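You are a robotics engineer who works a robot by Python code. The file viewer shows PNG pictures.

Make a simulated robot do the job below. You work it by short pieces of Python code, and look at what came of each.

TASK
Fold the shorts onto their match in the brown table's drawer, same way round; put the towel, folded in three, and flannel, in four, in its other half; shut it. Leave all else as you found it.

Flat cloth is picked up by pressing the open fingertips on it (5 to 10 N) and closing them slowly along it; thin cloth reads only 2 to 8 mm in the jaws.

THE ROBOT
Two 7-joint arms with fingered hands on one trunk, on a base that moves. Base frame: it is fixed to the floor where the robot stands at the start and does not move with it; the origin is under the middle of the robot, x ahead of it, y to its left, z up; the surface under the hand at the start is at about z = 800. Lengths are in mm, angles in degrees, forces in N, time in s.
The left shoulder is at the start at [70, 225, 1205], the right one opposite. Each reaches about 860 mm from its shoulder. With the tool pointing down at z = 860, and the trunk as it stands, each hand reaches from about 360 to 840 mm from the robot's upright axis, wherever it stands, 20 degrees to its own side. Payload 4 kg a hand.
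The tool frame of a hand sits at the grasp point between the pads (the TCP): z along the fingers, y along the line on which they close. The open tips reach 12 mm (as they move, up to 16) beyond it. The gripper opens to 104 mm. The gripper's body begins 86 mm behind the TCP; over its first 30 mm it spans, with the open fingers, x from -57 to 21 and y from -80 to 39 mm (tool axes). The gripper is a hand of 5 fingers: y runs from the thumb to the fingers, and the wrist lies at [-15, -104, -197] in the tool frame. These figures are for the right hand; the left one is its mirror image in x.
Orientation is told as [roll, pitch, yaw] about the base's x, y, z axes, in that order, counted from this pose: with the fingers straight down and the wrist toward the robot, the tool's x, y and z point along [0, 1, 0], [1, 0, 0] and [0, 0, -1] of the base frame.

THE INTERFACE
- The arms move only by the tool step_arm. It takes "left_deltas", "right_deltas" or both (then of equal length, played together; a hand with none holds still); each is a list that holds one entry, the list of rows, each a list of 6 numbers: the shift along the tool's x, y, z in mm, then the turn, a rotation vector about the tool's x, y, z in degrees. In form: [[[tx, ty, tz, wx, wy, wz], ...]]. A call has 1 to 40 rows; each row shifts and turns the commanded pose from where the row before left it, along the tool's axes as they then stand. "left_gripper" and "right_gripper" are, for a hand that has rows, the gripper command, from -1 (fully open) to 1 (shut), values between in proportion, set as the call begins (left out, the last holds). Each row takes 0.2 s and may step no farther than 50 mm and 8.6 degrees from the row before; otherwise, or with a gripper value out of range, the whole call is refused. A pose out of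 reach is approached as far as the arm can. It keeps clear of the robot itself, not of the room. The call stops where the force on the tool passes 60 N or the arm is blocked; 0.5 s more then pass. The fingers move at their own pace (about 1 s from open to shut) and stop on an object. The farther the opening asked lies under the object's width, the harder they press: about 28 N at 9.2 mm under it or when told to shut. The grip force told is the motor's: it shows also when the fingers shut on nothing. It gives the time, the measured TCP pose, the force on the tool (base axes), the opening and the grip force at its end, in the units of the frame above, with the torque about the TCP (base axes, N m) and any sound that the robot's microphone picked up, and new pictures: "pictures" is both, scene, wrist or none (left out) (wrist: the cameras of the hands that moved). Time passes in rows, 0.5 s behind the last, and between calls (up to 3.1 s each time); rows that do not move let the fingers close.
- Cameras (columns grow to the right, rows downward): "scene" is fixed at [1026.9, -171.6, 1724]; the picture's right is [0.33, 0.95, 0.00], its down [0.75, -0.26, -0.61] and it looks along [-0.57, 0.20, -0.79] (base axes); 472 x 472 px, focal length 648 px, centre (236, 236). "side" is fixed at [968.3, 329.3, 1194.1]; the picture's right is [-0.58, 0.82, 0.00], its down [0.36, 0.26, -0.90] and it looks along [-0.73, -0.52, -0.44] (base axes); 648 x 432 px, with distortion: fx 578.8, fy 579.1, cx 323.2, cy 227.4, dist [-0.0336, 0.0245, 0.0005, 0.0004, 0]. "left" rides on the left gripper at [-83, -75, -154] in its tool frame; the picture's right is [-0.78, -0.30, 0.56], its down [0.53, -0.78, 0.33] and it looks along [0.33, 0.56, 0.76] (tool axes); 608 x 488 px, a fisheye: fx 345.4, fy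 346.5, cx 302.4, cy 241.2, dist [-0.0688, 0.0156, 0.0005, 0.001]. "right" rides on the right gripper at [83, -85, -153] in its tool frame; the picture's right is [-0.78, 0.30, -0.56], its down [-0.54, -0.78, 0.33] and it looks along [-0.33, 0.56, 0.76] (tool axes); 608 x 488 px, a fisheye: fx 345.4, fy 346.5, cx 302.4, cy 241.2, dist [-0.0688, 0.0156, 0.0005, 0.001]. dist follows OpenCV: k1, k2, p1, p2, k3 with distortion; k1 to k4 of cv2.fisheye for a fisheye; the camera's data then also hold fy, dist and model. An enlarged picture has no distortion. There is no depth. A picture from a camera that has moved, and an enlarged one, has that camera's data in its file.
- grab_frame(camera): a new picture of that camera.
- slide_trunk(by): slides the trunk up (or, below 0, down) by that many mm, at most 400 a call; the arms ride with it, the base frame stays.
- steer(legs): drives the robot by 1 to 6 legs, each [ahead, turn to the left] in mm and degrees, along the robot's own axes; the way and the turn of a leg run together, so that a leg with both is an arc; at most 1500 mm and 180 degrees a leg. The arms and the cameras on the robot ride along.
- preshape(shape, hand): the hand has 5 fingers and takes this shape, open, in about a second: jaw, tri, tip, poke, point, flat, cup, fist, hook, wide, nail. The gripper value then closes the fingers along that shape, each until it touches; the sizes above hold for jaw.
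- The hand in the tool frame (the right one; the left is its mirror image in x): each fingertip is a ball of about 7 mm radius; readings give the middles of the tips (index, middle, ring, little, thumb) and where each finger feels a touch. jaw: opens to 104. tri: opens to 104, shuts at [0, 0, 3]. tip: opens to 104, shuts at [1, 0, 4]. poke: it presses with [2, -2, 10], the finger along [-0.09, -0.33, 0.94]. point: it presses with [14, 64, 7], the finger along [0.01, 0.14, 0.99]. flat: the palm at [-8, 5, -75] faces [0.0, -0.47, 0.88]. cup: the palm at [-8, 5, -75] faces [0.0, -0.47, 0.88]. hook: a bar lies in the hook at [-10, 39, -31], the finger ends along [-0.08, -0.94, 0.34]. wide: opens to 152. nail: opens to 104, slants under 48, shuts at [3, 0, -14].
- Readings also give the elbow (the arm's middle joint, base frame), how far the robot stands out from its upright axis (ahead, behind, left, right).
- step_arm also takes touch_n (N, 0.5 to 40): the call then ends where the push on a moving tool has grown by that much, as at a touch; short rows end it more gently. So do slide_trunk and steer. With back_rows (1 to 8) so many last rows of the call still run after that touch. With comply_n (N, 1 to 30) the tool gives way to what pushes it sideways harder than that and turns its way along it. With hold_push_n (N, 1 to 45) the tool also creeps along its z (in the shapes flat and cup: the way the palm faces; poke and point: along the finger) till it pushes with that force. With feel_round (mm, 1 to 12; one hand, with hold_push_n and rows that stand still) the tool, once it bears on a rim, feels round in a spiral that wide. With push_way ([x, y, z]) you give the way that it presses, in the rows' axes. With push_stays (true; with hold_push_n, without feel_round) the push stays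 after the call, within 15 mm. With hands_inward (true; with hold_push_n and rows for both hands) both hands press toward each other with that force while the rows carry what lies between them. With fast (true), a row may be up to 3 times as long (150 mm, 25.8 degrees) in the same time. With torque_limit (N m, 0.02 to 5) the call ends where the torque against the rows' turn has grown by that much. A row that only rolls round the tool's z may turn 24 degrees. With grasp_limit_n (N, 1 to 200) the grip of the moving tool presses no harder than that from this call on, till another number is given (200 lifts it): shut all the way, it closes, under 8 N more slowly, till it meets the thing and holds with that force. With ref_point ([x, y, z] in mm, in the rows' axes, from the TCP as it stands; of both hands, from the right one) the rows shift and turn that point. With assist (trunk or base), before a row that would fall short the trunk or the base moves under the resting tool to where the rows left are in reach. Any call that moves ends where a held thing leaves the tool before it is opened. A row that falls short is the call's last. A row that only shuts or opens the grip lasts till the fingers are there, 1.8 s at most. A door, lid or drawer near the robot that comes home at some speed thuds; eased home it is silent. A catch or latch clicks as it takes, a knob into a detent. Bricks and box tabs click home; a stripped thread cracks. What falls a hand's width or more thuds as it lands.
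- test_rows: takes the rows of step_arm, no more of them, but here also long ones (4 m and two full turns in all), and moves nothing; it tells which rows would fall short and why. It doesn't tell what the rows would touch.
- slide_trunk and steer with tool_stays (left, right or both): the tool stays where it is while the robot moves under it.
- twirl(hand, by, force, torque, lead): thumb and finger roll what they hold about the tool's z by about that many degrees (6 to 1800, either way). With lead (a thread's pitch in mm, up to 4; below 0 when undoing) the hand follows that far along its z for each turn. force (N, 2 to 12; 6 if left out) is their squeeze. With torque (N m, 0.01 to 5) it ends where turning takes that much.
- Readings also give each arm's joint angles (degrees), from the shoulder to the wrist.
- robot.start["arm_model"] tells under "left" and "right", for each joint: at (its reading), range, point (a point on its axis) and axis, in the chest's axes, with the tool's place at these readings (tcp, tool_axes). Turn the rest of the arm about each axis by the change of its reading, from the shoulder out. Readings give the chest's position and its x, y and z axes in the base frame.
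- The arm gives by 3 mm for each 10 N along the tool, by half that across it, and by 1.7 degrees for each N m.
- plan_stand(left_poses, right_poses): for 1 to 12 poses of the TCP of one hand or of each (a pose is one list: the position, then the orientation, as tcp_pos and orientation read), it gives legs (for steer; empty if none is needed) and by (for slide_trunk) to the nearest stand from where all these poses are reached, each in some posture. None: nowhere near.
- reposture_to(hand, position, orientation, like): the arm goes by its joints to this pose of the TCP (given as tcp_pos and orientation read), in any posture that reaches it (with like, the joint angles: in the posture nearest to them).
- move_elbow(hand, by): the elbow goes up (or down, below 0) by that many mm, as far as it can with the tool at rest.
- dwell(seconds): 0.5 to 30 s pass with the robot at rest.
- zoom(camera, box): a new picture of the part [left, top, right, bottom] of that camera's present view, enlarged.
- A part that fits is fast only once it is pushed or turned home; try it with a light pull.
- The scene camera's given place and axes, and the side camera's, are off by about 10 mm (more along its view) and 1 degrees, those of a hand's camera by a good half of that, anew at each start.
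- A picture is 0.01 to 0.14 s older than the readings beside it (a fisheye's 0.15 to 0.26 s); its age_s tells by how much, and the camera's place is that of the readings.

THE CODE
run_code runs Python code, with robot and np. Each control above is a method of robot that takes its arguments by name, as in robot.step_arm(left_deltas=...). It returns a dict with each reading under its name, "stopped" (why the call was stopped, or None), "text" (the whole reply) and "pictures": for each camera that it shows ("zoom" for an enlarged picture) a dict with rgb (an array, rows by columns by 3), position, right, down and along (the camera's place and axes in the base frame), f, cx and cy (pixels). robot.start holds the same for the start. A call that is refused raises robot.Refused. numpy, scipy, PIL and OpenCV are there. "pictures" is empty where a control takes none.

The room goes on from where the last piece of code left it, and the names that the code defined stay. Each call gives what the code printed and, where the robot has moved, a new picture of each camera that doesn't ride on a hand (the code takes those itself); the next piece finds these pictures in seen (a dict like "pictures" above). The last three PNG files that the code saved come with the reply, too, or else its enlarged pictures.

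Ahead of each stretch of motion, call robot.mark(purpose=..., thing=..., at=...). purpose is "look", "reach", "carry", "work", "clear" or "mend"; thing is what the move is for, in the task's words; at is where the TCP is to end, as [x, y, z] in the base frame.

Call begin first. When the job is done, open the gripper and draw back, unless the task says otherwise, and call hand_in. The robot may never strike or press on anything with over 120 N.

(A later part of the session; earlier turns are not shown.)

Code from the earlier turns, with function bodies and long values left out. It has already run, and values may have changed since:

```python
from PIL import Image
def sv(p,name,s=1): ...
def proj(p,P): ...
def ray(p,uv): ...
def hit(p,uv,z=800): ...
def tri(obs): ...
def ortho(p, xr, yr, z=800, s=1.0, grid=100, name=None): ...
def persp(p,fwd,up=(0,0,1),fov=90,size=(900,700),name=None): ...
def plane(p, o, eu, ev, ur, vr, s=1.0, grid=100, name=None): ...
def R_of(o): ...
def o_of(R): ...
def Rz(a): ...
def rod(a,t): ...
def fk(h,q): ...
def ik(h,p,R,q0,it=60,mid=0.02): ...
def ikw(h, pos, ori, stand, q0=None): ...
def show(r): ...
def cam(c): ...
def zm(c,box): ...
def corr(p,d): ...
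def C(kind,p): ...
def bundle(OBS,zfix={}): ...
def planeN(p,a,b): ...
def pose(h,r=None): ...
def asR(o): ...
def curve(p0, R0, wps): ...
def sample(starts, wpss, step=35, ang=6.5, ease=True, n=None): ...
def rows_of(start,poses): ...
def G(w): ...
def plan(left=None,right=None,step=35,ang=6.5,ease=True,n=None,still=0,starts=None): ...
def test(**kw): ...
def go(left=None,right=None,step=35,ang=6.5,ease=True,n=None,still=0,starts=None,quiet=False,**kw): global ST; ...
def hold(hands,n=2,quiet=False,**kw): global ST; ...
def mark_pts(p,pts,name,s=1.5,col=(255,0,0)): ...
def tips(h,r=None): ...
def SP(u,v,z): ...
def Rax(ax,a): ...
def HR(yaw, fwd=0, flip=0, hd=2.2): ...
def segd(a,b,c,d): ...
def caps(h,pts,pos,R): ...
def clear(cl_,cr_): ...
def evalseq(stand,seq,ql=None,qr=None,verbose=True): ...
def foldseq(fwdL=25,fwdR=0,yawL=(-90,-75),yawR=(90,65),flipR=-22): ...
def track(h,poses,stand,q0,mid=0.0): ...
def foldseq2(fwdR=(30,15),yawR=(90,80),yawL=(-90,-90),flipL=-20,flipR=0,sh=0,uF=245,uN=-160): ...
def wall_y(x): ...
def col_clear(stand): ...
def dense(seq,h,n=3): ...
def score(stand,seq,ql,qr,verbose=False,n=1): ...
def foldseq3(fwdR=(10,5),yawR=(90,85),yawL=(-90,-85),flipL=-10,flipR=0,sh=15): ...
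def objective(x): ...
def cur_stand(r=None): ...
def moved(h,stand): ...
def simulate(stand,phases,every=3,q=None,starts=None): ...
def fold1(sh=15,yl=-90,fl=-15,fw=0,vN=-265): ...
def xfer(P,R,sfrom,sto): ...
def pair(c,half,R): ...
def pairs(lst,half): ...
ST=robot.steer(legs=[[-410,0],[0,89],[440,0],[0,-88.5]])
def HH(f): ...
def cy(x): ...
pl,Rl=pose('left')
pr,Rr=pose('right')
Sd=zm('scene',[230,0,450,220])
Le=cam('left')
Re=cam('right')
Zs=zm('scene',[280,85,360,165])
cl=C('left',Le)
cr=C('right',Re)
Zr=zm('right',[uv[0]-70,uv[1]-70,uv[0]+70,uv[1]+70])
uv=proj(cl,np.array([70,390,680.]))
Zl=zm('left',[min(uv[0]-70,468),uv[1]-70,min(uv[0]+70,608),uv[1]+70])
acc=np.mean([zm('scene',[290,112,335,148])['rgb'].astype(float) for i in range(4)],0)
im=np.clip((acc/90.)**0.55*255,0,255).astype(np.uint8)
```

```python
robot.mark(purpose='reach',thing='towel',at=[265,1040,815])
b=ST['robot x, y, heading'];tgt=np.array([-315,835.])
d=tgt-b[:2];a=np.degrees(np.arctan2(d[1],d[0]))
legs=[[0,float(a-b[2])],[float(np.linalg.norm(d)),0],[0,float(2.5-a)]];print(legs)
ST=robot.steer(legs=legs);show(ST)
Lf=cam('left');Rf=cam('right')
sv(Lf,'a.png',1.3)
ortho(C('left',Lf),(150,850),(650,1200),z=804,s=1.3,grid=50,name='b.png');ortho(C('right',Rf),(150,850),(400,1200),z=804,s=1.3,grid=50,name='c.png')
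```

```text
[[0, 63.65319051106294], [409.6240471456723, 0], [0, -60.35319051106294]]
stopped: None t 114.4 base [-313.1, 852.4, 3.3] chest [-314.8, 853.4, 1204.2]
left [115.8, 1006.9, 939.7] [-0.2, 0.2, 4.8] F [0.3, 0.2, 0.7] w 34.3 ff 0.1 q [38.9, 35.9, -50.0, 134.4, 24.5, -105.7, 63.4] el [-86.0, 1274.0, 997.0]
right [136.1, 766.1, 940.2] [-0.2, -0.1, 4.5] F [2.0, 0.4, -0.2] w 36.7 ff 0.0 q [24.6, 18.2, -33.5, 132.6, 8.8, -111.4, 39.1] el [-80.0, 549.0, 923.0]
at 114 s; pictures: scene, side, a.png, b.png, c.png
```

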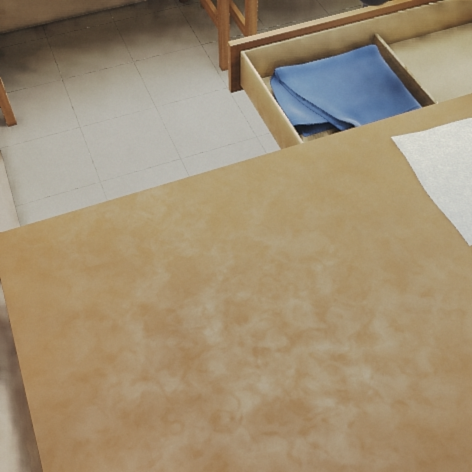

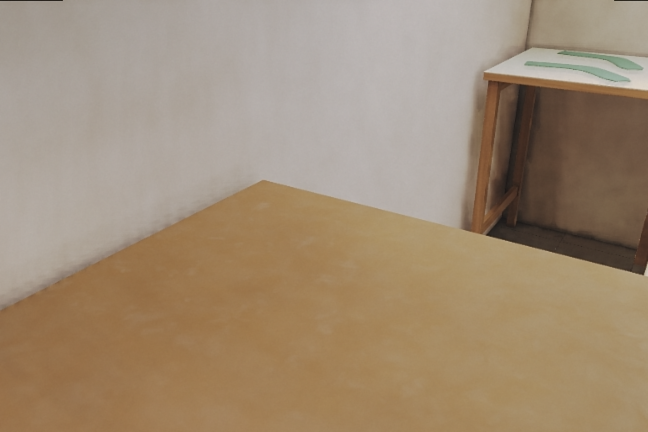

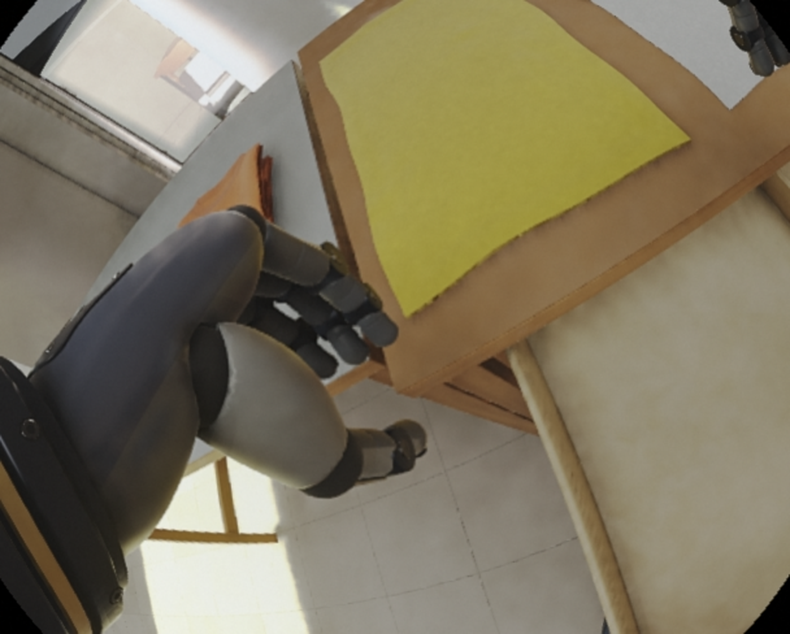

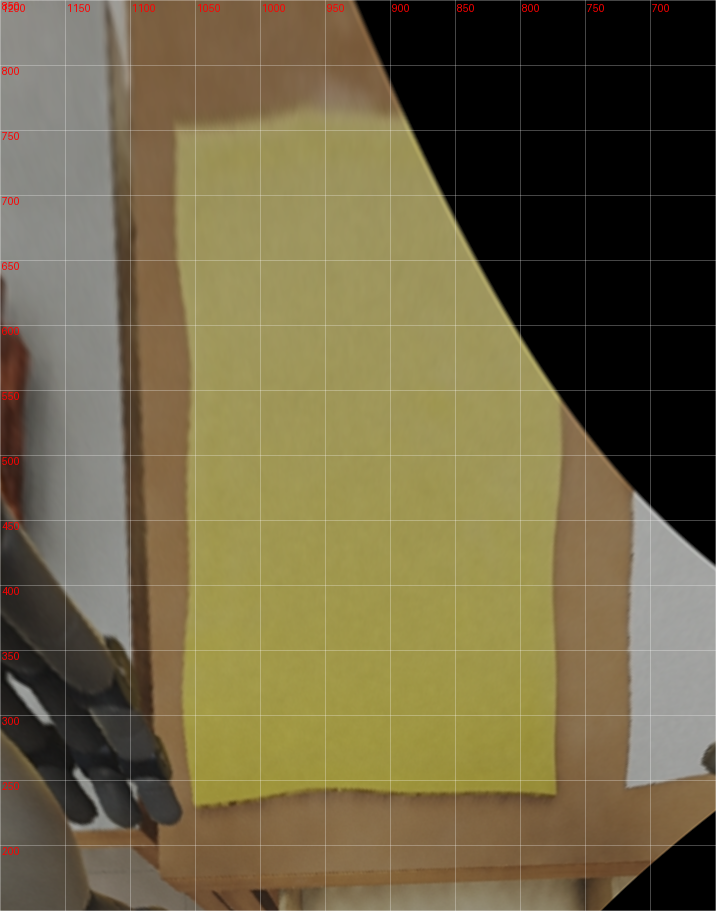

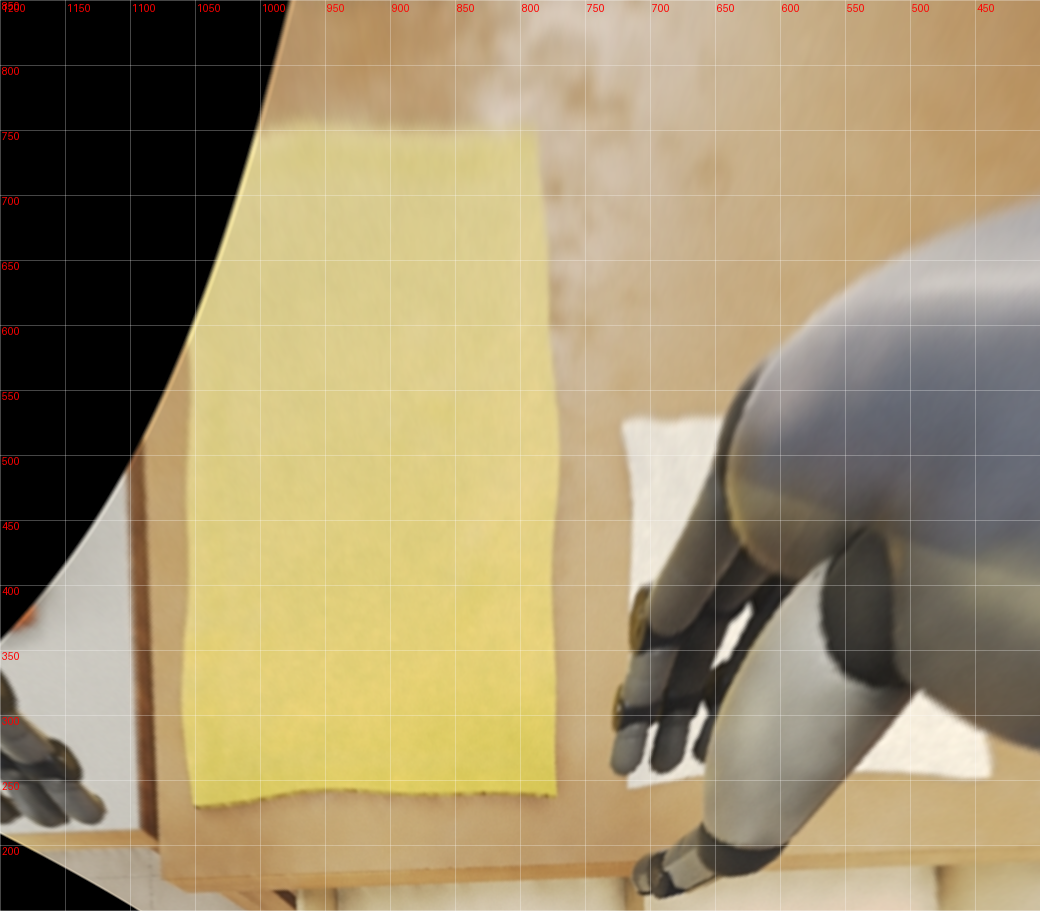

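```python
HT=1.5
def HT_(f=0): return HR(0,f,hd=HT)
TU=Rz(HT)@[1,0,0];TV=Rz(HT)@[0,1,0]
TC=np.array([271.5,912,0.])
def TP(x,z,v=0): return TC+(x-TC[0])*TU+v*TV+[0,0,z]
HALF=114
app=pairs([(TP(255,860),HT_()),(TP(271.5,820),HT_())],HALF)
f1=pairs([(TP(262,836),HT_(3)),(TP(215,860),HT_(12)),(TP(156,868),HT_(16)),(TP(176,890),HT_(12)),(TP(215,908),HT_(3)),(TP(260,908),HT_(-6)),(TP(303,876),HT_(-15)),(TP(328,834),HT_(-20))],HALF)
test(left=app['left']+f1['left'],right=app['right']+f1['right'])
simulate(cur_stand(),[('app',app),('f1',f1)],starts={h:pose(h) for h in ('left','right')})
robot.mark(purpose='reach',thing='towel, near corners',at=app['left'][-1][0].round().tolist())
go(**app,step=30,left_gripper=G(40),right_gripper=G(40))
Lg=cam('left');Rg=cam('right')
mark_pts(C('left',Lg),[np.r_[t[:2],804] for t in tips('left')],'a.png',1.3);mark_pts(C('right',Rg),[np.r_[t[:2],804] for t in tips('right')],'b.png',1.3)
```

```text
18 rows: every row is in reach
left fingertips at the last pose, as now bent (base frame): [[346.0, 1022.0, 822.0], [346.0, 1039.0, 822.0], [347.0, 1055.0, 826.0], [353.0, 1070.0, 836.0], [300.0, 1027.0, 840.0]]
right fingertips at the last pose, as now bent (base frame): [[353.0, 806.0, 823.0], [352.0, 789.0, 822.0], [354.0, 773.0, 826.0], [361.0, 759.0, 836.0], [306.0, 799.0, 840.0]]
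app gap 22 wall 860
    left err 0 q [ 40.  30. -53.  95.  22. -72.  48.] margin [106.  53.  94.  14. 138.  13. 111.] elbow [ -68. 1243.  987.] min ez 987
    right err 0 q [ 29.  12. -37.  93.   4. -81.  39.] margin [ 92.  35. 110.  16. 155.   6. 133.] elbow [-55. 586. 929.] min ez 926
f1 gap 22 wall 849
    left err 0 q [ 56.  16. -50.  60.  40. -81.  29.] margin [ 91.  39.  93.  15. 124.  26. 109.] elbow [  13. 1172. 1037.] min ez 977
    right err 0 q [ 49.   2. -29.  60.  16. -88.  26.] margin [ 79.  25. 103.  18. 148.  15. 124.] elbow [  27.  647. 1000.] min ez 899
stopped: None t 116.8 base [-313.1, 852.4, 3.4] chest [-314.8, 853.7, 1204.2]
left [268.4, 1026.3, 820.0] [-0.1, 0.0, 1.6] F [-0.7, 0.8, 1.7] w 39.8 ff 0.0 q [40.1, 29.6, -52.8, 94.7, 21.6, -72.3, 48.2] el [-68.0, 1243.0, 987.0]
right [274.5, 798.6, 819.7] [-0.1, 0.0, 1.5] F [2.4, 0.1, 0.4] w 41.0 ff 0.1 q [29.0, 11.5, -35.9, 93.6, 3.7, -81.0, 38.0] el [-57.0, 589.0, 927.0]
  > left joints allow a turn about the tool's z of: [140.0, -80.0]
  > right joints allow a turn about the tool's z of: [70.0, -140.0]
at 117 s; pictures: scene, side, a.png, b.png
```

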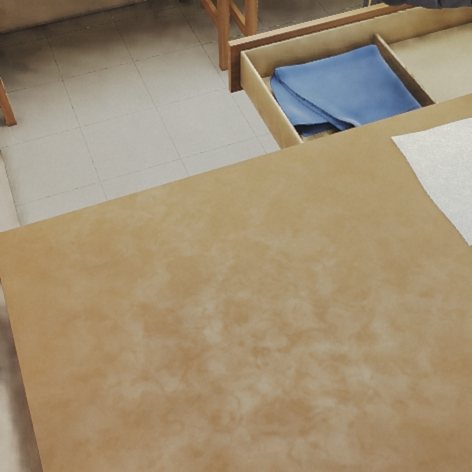

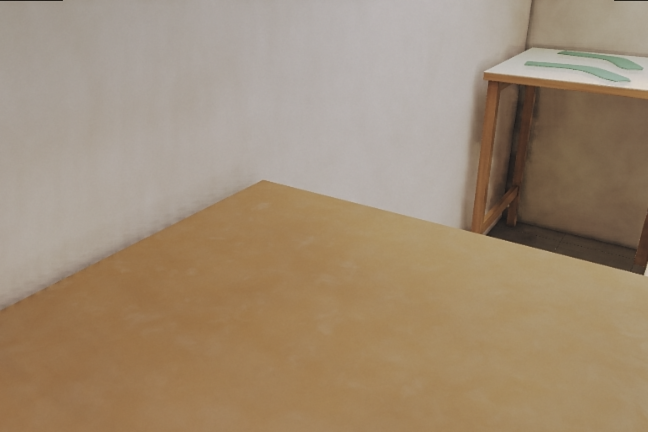

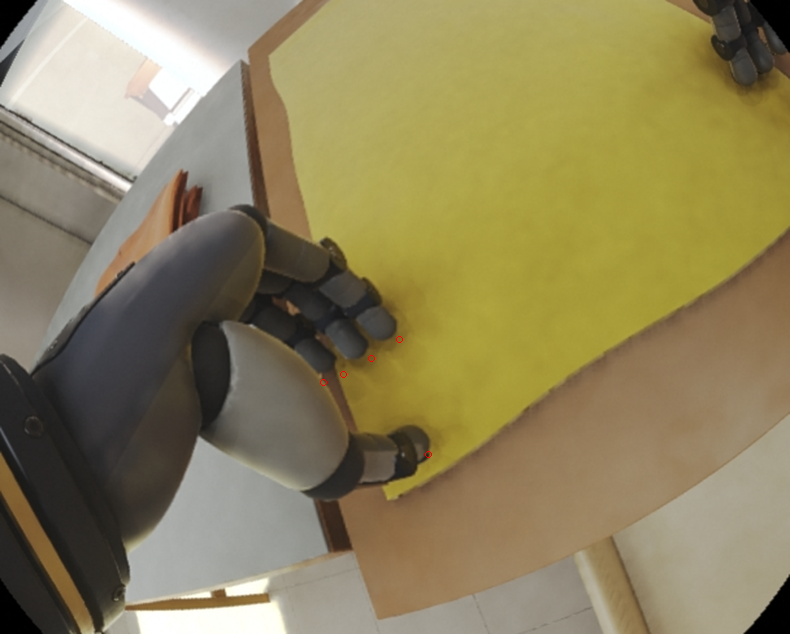

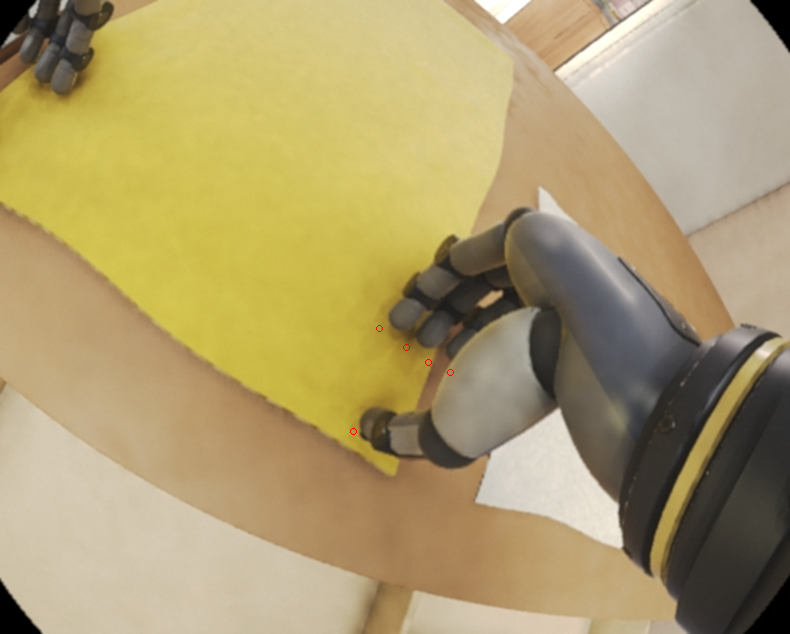

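```python
def press(hands,F=8,n=7):
    for i in range(3):
        hold(hands,n if i==0 else 3,hold_push_n=F,quiet=True)
        if min(ST[h+'_wrist_force'][2] for h in hands)>F-2.5: break
    print('pressed',[(ST[h+'_tcp_pos'],ST[h+'_wrist_force']) for h in hands])
def pinch(hands,F=8,n=8):
    hold(hands,n,hold_push_n=F,grasp_limit_n=7,quiet=True,**{h+'_gripper':1 for h in hands})
    print('pinched',[(ST[h+'_tcp_pos'],ST[h+'_width'],ST[h+'_finger_force']) for h in hands])
BOTH=['left','right']
robot.mark(purpose='work',thing='towel, pinch the near corners',at=[268,1026,814])
press(BOTH);pinch(BOTH)
sv(zm('left',[200,180,420,400]),'b.png',1.2);sv(zm('right',[180,180,400,400]),'c.png',1.2)
```

```text
pressed [([268.2, 1026.1, 814.2], [0.7, 1.1, 8.2]), ([274.3, 798.7, 813.9], [2.2, -1.2, 8.3])]
pinched [([269.0, 1025.5, 815.1], 0.0, 6.8), ([274.4, 798.6, 815.3], 0.0, 6.8)]
at 121 s; pictures: scene, side, b.png, c.png
```

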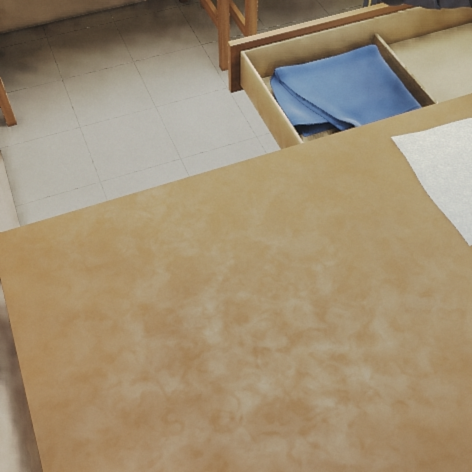

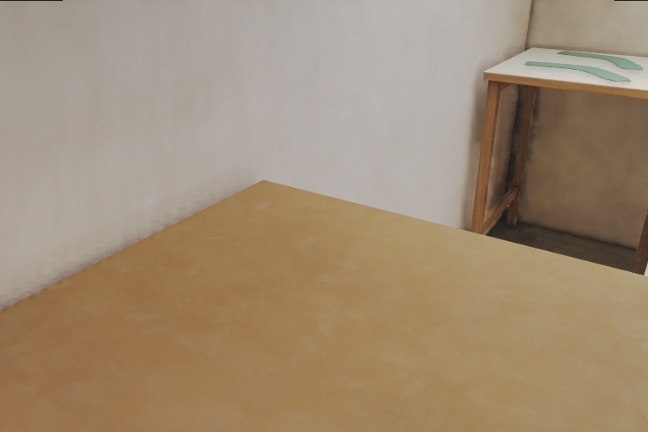

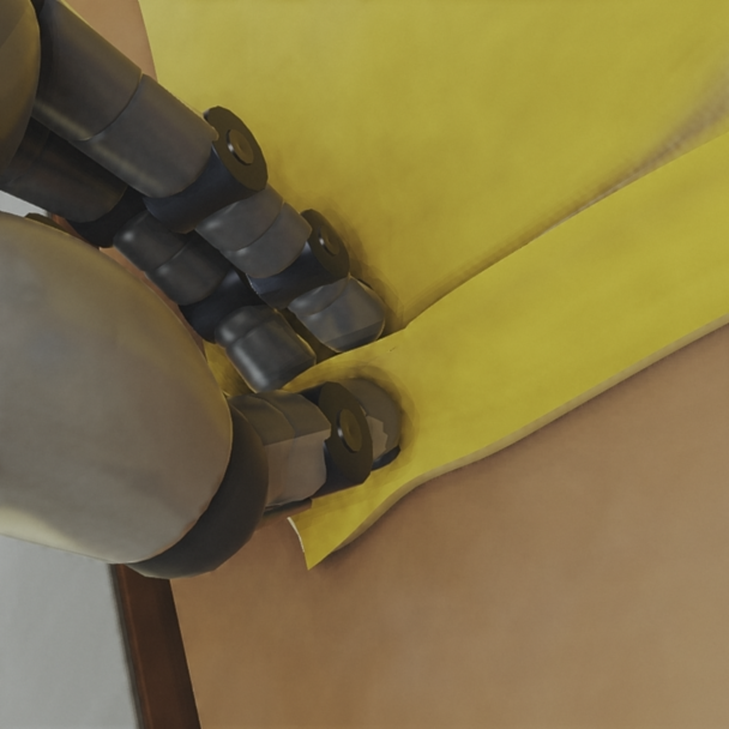

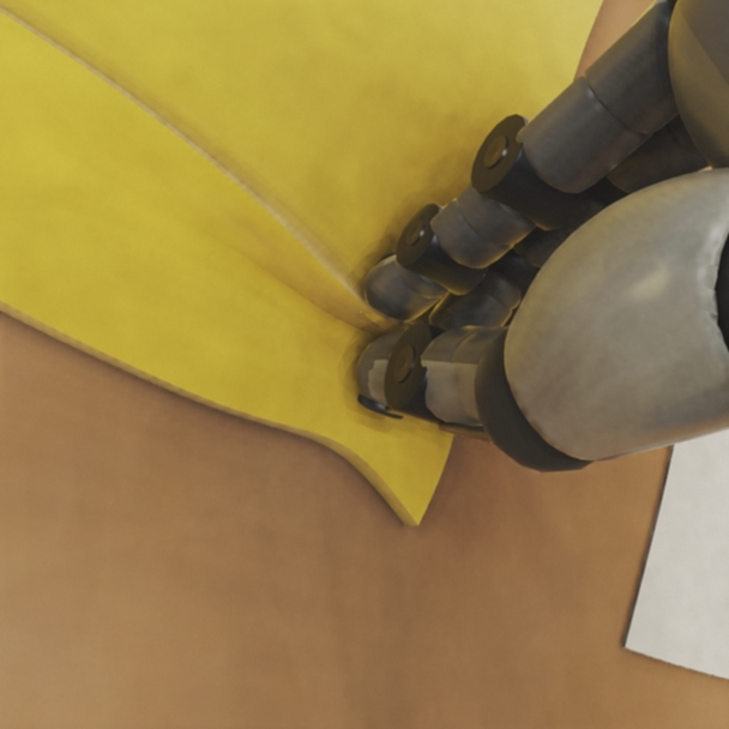

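```python
robot.mark(purpose='work',thing='towel, fold the near third',at=f1['left'][-1][0].round().tolist())
f1=pairs([(TP(270,828),HT_(1)),(TP(255,842),HT_(5)),(TP(210,860),HT_(12)),(TP(156,868),HT_(16)),(TP(176,890),HT_(12)),(TP(215,908),HT_(3)),(TP(260,908),HT_(-6)),(TP(300,876),HT_(-15)),(TP(322,836),HT_(-20))],HALF)
go(**f1,step=20,ang=4,left_gripper=1,right_gripper=1,grasp_limit_n=200)
Lh=cam('left');Rh=cam('right')
sv(Lh,'a.png',1.3)
ortho(C('left',Lh),(150,700),(700,1150),z=804,s=1.5,grid=50,name='b.png');ortho(C('right',Rh),(150,700),(700,1150),z=804,s=1.5,grid=50,name='c.png')
```

```text
stopped: None t 125.5 base [-313.1, 852.4, 3.4] chest [-314.7, 853.8, 1204.1]
left [318.6, 1027.6, 830.0] [-0.1, 20.4, 1.3] F [-0.5, 0.2, 3.9] w 0.0 ff 28.0 q [55.1, 15.8, -48.9, 61.9, 38.5, -81.8, 29.2] el [8.0, 1173.1, 1031.0]
right [325.3, 799.4, 831.1] [-0.2, 20.5, 1.6] F [0.8, 0.7, 3.9] w 0.0 ff 28.3 q [51.9, 7.7, -41.5, 61.6, 27.2, -86.6, 32.6] el [37.0, 618.0, 1013.0]
  > left joints allow a turn about the tool's z of: [60.0, -60.0]
  > right joints allow a turn about the tool's z of: [60.0, -70.0]
at 126 s; pictures: scene, side, a.png, b.png, c.png
```

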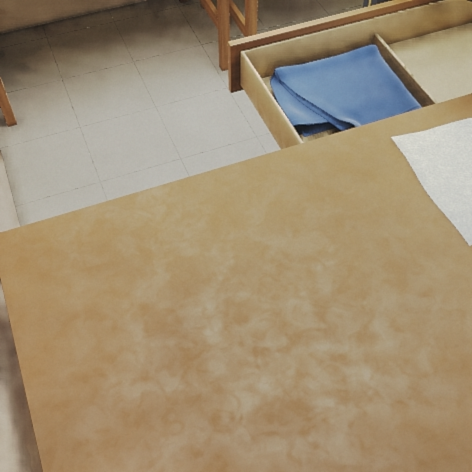

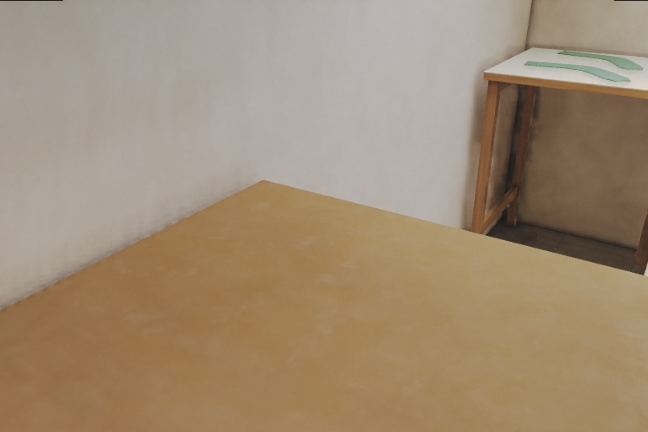

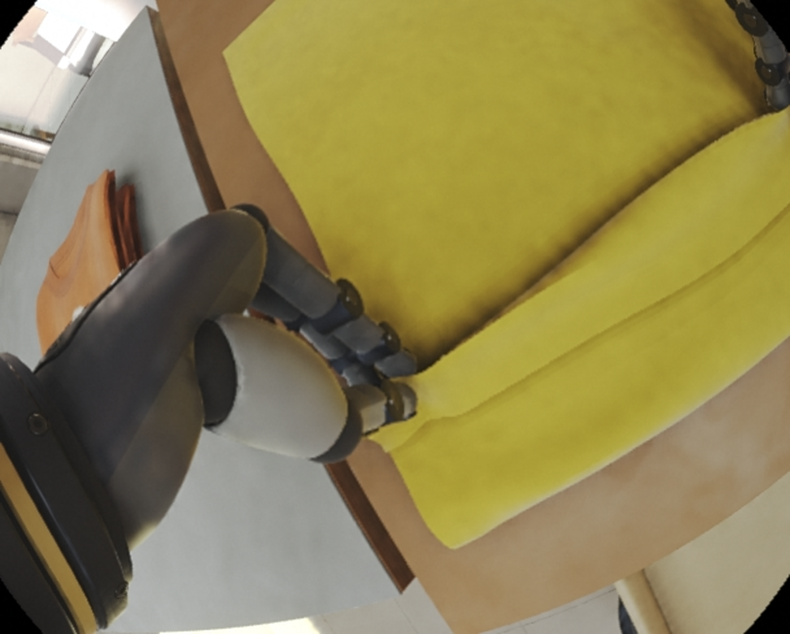

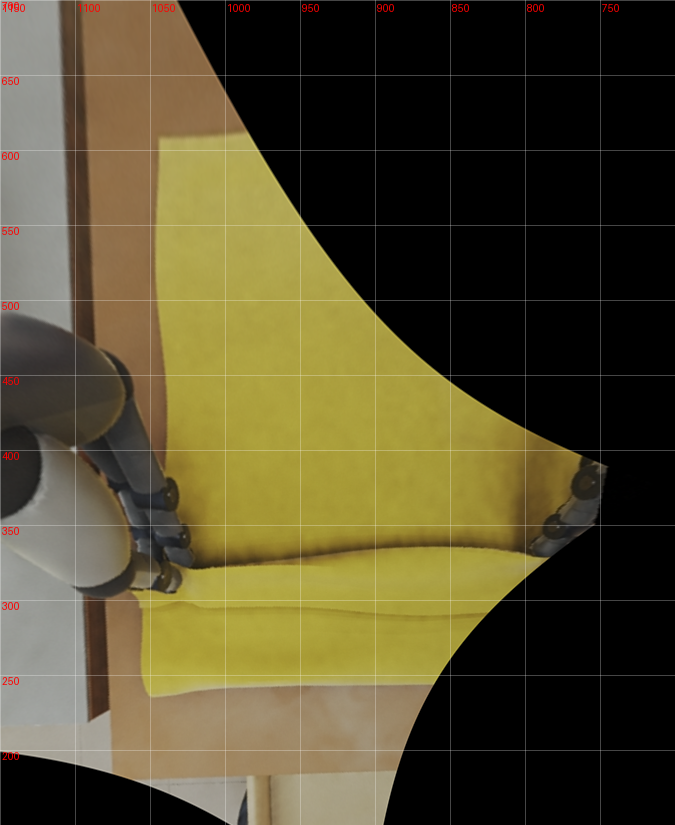

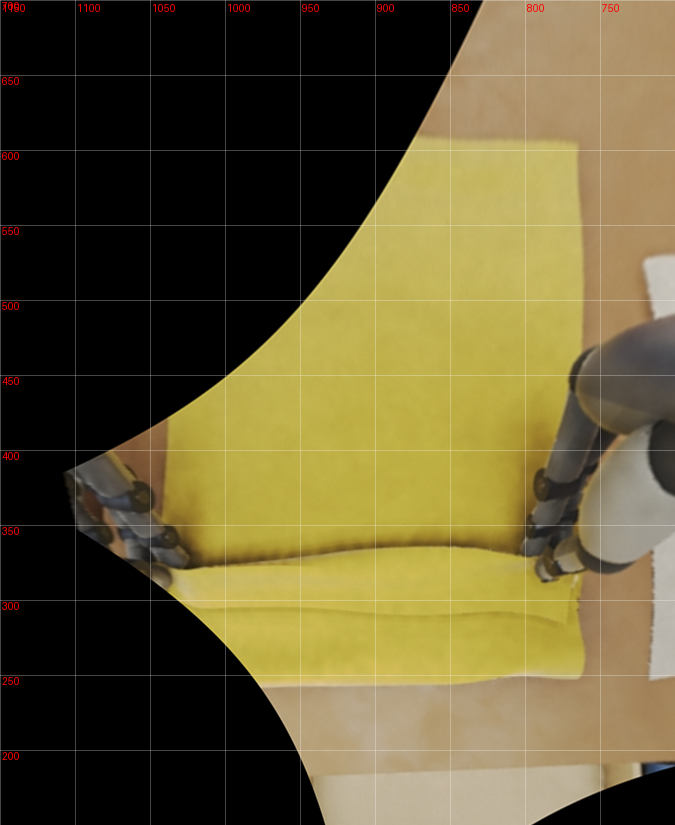

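```python
HT=-0.3
TU=Rz(HT)@[1,0,0];TV=Rz(HT)@[0,1,0];TC=np.array([350,906.5,0.])
f1=pairs([(TP(340,834),HT_(-22)),(TP(351,829),HT_(-22))],HALF)
go(**f1,step=12,ang=4,quiet=True)
hold(BOTH,2,left_gripper=G(30),right_gripper=G(30))
print(tips('left'))
Lh=cam('left');Rh=cam('right')
sv(Lh,'a.png',1.3)
ortho(C('left',Lh),(150,700),(700,1150),z=806,s=1.5,grid=50,name='b.png');ortho(C('right',Rh),(150,700),(700,1150),z=806,s=1.5,grid=50,name='c.png')
```

```text
stopped: None t 128.4 base [-313.1, 852.4, 3.4] chest [-314.7, 853.6, 1204.0]
left [350.9, 1021.0, 829.5] [0.3, 21.9, 0.0] F [-0.8, 0.7, 1.8] w 31.6 ff 0.0 q [61.2, 8.7, -49.1, 44.7, 39.5, -77.6, 21.7] el [33.0, 1134.0, 1058.0]
right [349.9, 792.0, 829.1] [-0.1, 22.0, -0.5] F [0.0, 0.7, 1.2] w 31.6 ff 0.0 q [56.3, 5.0, -40.4, 50.2, 27.8, -83.3, 30.2] el [52.0, 634.0, 1034.0]
  > left_mean force: [-1.06, 0.34, 1.79]
  > right_mean force: [0.12, 1.43, 1.49]
  > left joints allow a turn about the tool's z of: [40.0, -40.0]
  > right joints allow a turn about the tool's z of: [40.0, -50.0]
[[ 369.7 1015.3  817.1]
 [ 369.7 1031.6  818.9]
 [ 372.1 1049.7  821.7]
 [ 378.4 1063.3  830.6]
 [ 327.3 1020.5  835.6]]
at 128 s; pictures: scene, side, a.png, b.png, c.png
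```

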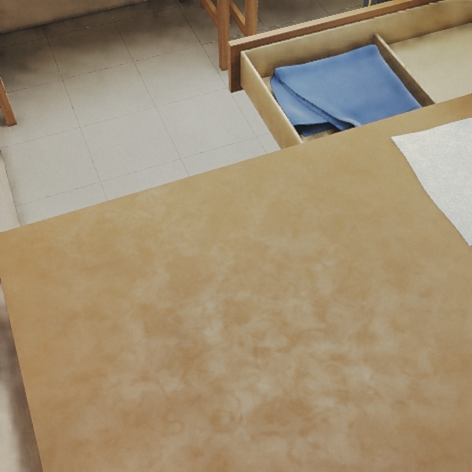

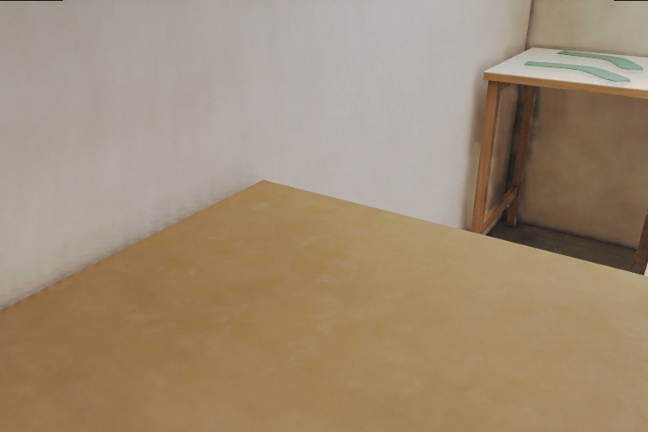

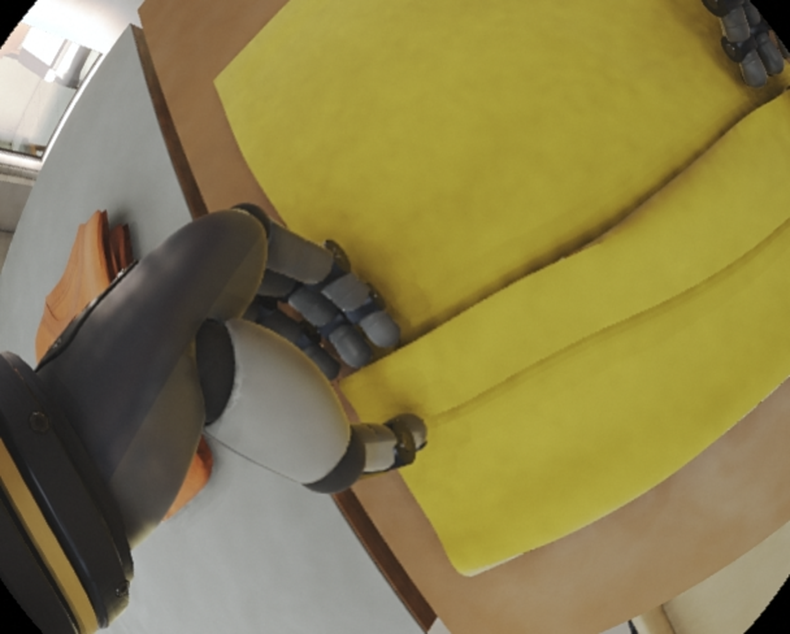

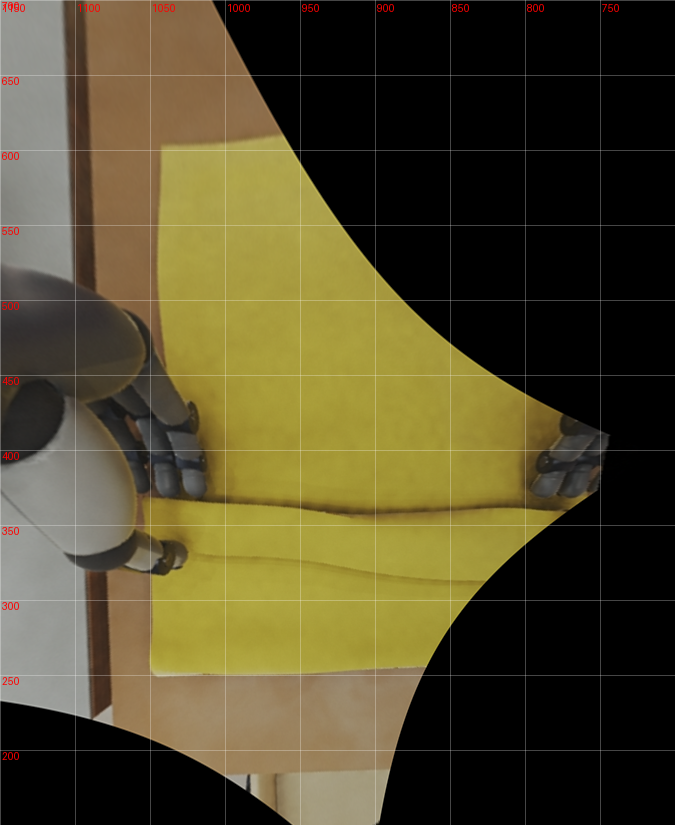

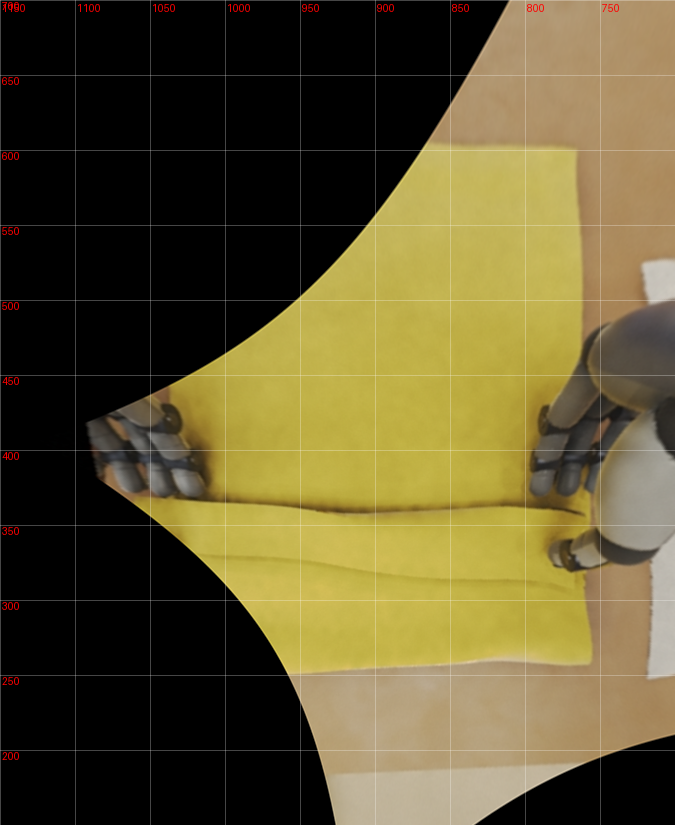

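```python
robot.mark(purpose='work',thing='towel, roll the turned edge flat',at=[425,1020,830])
sw=pairs([(TP(338,838),HT_(-2)),(TP(320,834),HT_(18)),(TP(326,829.5),HT_(25)),(TP(370,829.3),HT_(25)),(TP(420,829),HT_(25))],HALF)
t=test(**sw,step=14,ang=6)
if 'every row' in t['text']:
    go(**sw,step=14,ang=6);print(tips('left')[4],tips('right')[4])
    Lh=cam('left');Rh=cam('right')
    sv(Lh,'a.png',1.3)
    ortho(C('left',Lh),(150,700),(700,1150),z=807,s=1.5,grid=50,name='b.png');ortho(C('right',Rh),(150,700),(700,1150),z=807,s=1.5,grid=50,name='c.png')
```

```text
17 rows: every row is in reach
left fingertips at the last pose, as now bent (base frame): [[443.0, 1013.0, 835.0], [442.0, 1030.0, 836.0], [441.0, 1047.0, 838.0], [439.0, 1061.0, 850.0], [401.0, 1020.0, 816.0]]
right fingertips at the last pose, as now bent (base frame): [[441.0, 798.0, 835.0], [442.0, 781.0, 835.0], [439.0, 765.0, 838.0], [437.0, 750.0, 851.0], [400.0, 792.0, 817.0]]
stopped: None t 132.2 base [-313.1, 852.4, 3.4] chest [-314.9, 853.5, 1204.2]
left [421.3, 1019.9, 829.8] [-0.2, -25.1, -0.5] F [-1.0, 1.1, 0.0] w 27.7 ff 0.0 q [45.0, 18.0, -51.9, 66.3, -1.1, -38.9, 53.1] el [-30.0, 1183.0, 987.0]
right [419.8, 792.5, 829.4] [0.1, -25.0, -0.1] F [2.2, -0.9, -1.1] w 30.8 ff 0.1 q [41.4, 12.9, -48.1, 69.0, -11.9, -48.8, 58.9] el [-4.0, 587.0, 969.0]
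  > left joints allow a turn about the tool's z of: [30.0, -90.0]
  > right joints allow a turn about the tool's z of: [80.0, -50.0]
[ 401.2 1019.9  817.3] [401.5 792.  817.2]
at 132 s; pictures: scene, side, a.png, b.png, c.png
```

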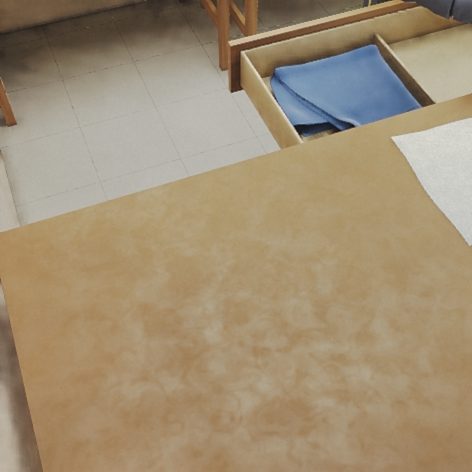

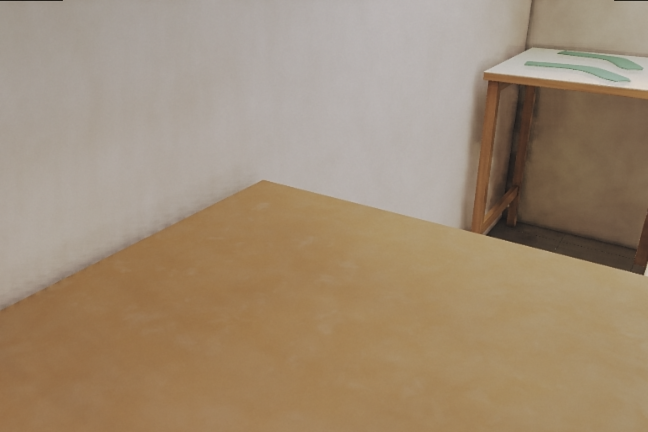

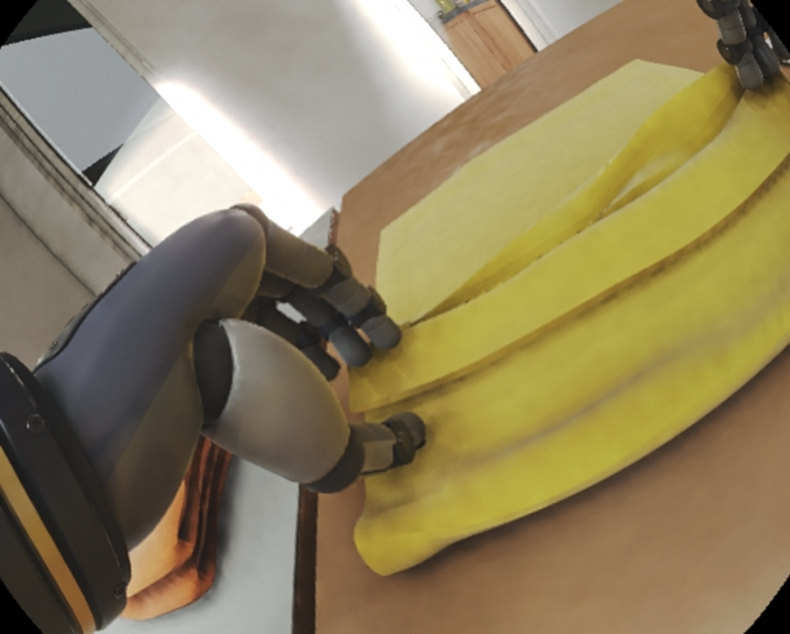

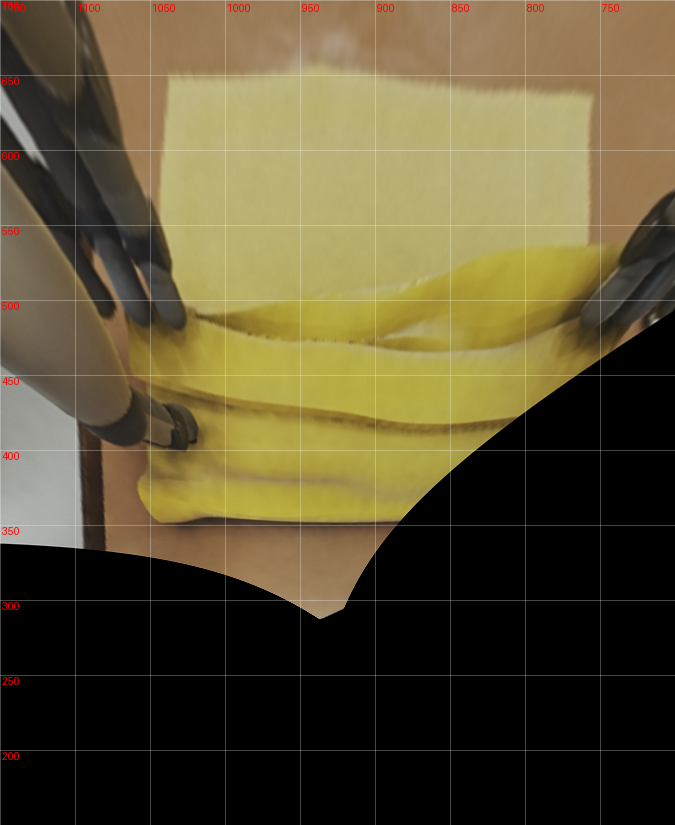

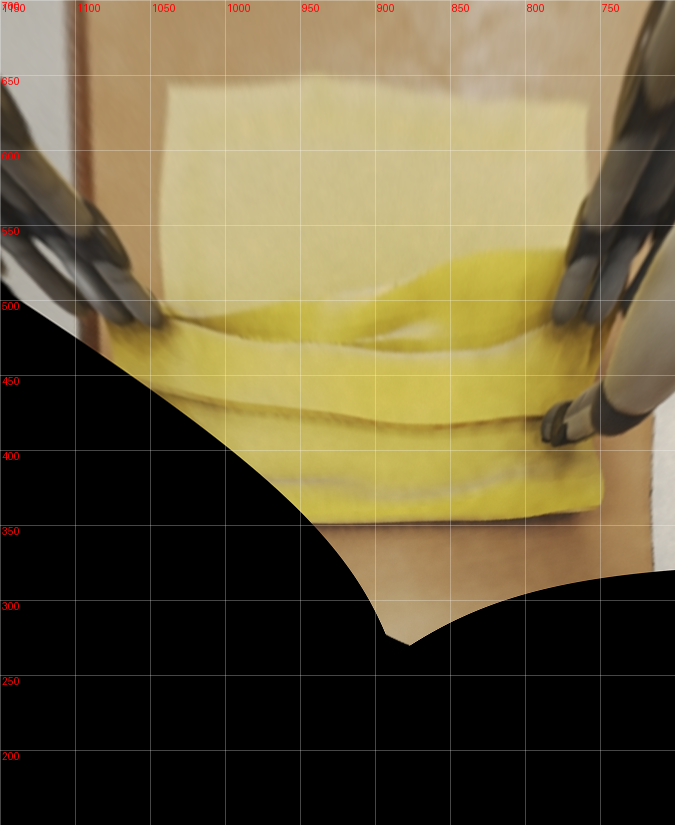

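```python
robot.mark(purpose='mend',thing='towel, pull the ruck out',at=[312,1020,828])
bk=pairs([(TP(414,827.8),HT_(25)),(TP(312,827.8),HT_(25))],HALF)
go(**bk,step=14);print(tips('left')[4],tips('right')[4])
Lh=cam('left');Rh=cam('right')
sv(Lh,'a.png',1.3);sv(Rh,'b.png',1.3)
ortho(C('right',Rh),(150,700),(700,1150),z=807,s=1.5,grid=50,name='c.png')
```

```text
stopped: None t 134.7 base [-313.1, 852.4, 3.4] chest [-315.0, 853.5, 1204.3]
left [312.3, 1020.3, 827.7] [0.0, -24.8, -0.1] F [0.9, 0.2, 2.0] w 27.3 ff 0.0 q [30.8, 28.4, -50.2, 94.6, -7.6, -51.9, 58.2] el [-104.0, 1235.0, 955.0]
right [311.2, 792.6, 827.6] [0.1, -25.1, -0.7] F [2.7, 0.6, -0.8] w 31.6 ff 0.0 q [27.9, 20.0, -49.2, 95.1, -18.1, -62.4, 62.1] el [-67.0, 544.0, 932.0]
  > left joints allow a turn about the tool's z of: [60.0, -110.0]
  > right joints allow a turn about the tool's z of: [70.0, -70.0]
[ 293.6 1020.2  816.3] [292.2 793.2 814.9]
at 135 s; pictures: scene, side, a.png, b.png, c.png
```

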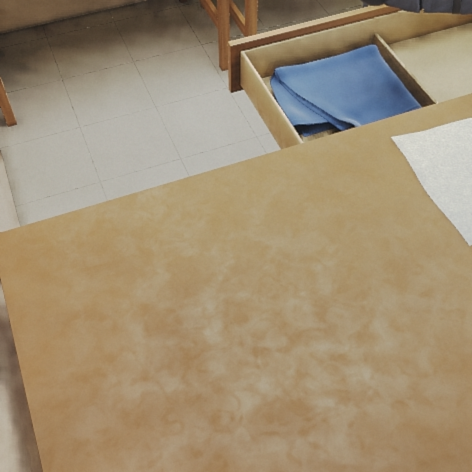

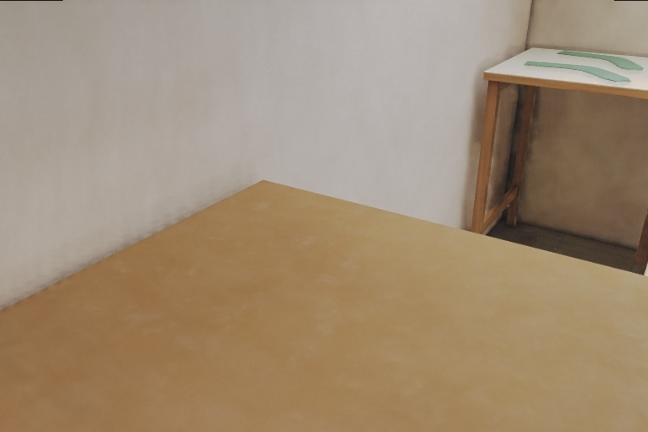

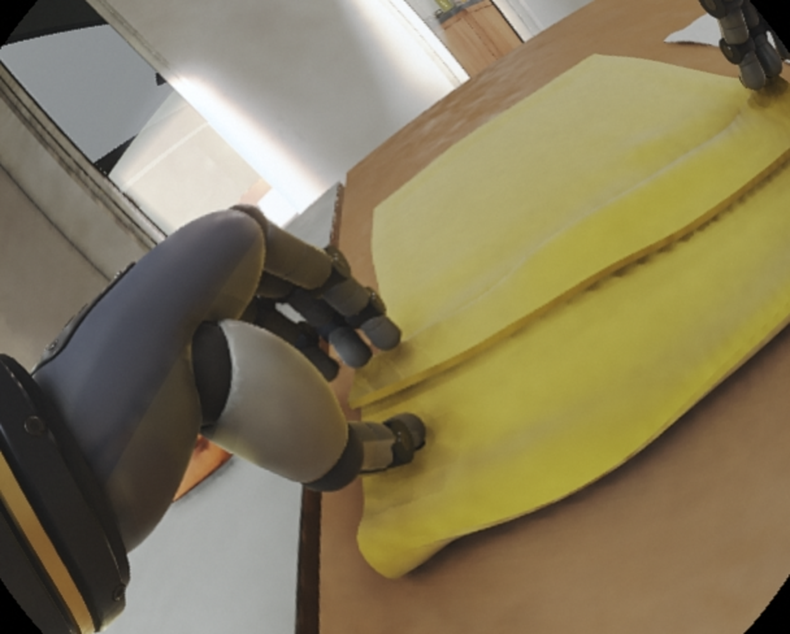

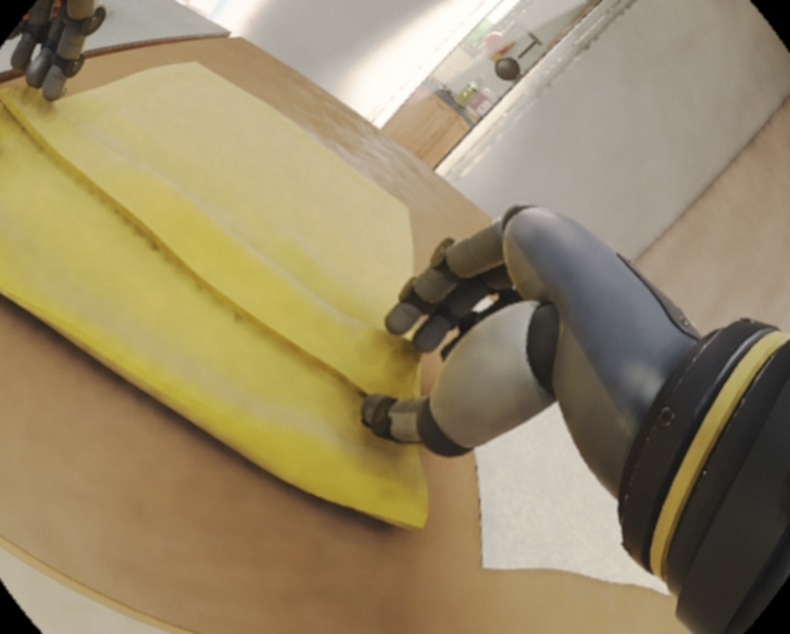

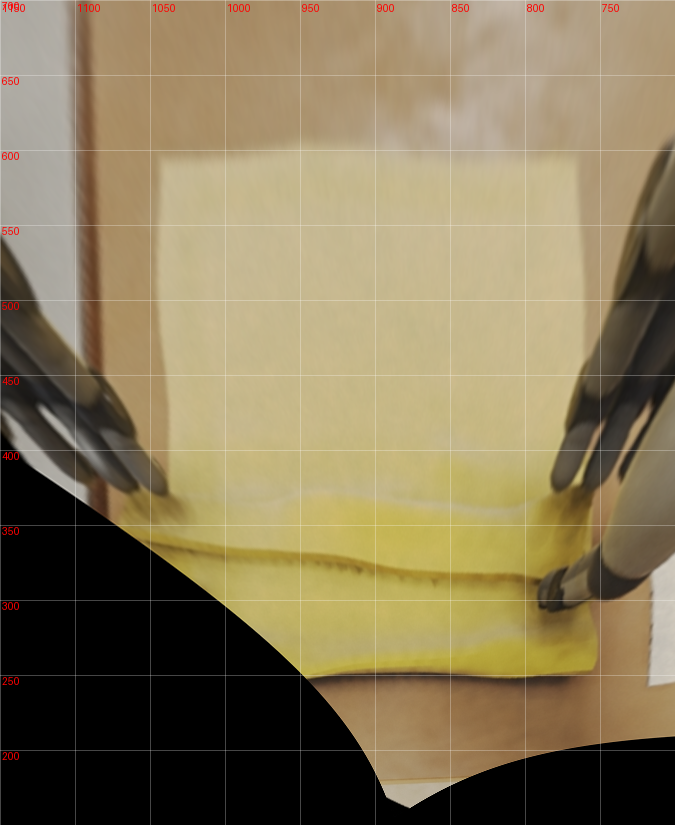

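```python
Za1=zm('left',[250,220,400,370]);Zb1=zm('right',[220,210,370,360])
sv(Za1,'a.png',1.5);sv(Zb1,'b.png',1.5)
Zc1=zm('right',[0,20,130,150]);sv(Zc1,'c.png',1.5)
```

```text
at 135 s; pictures: a.png, b.png, c.png
```

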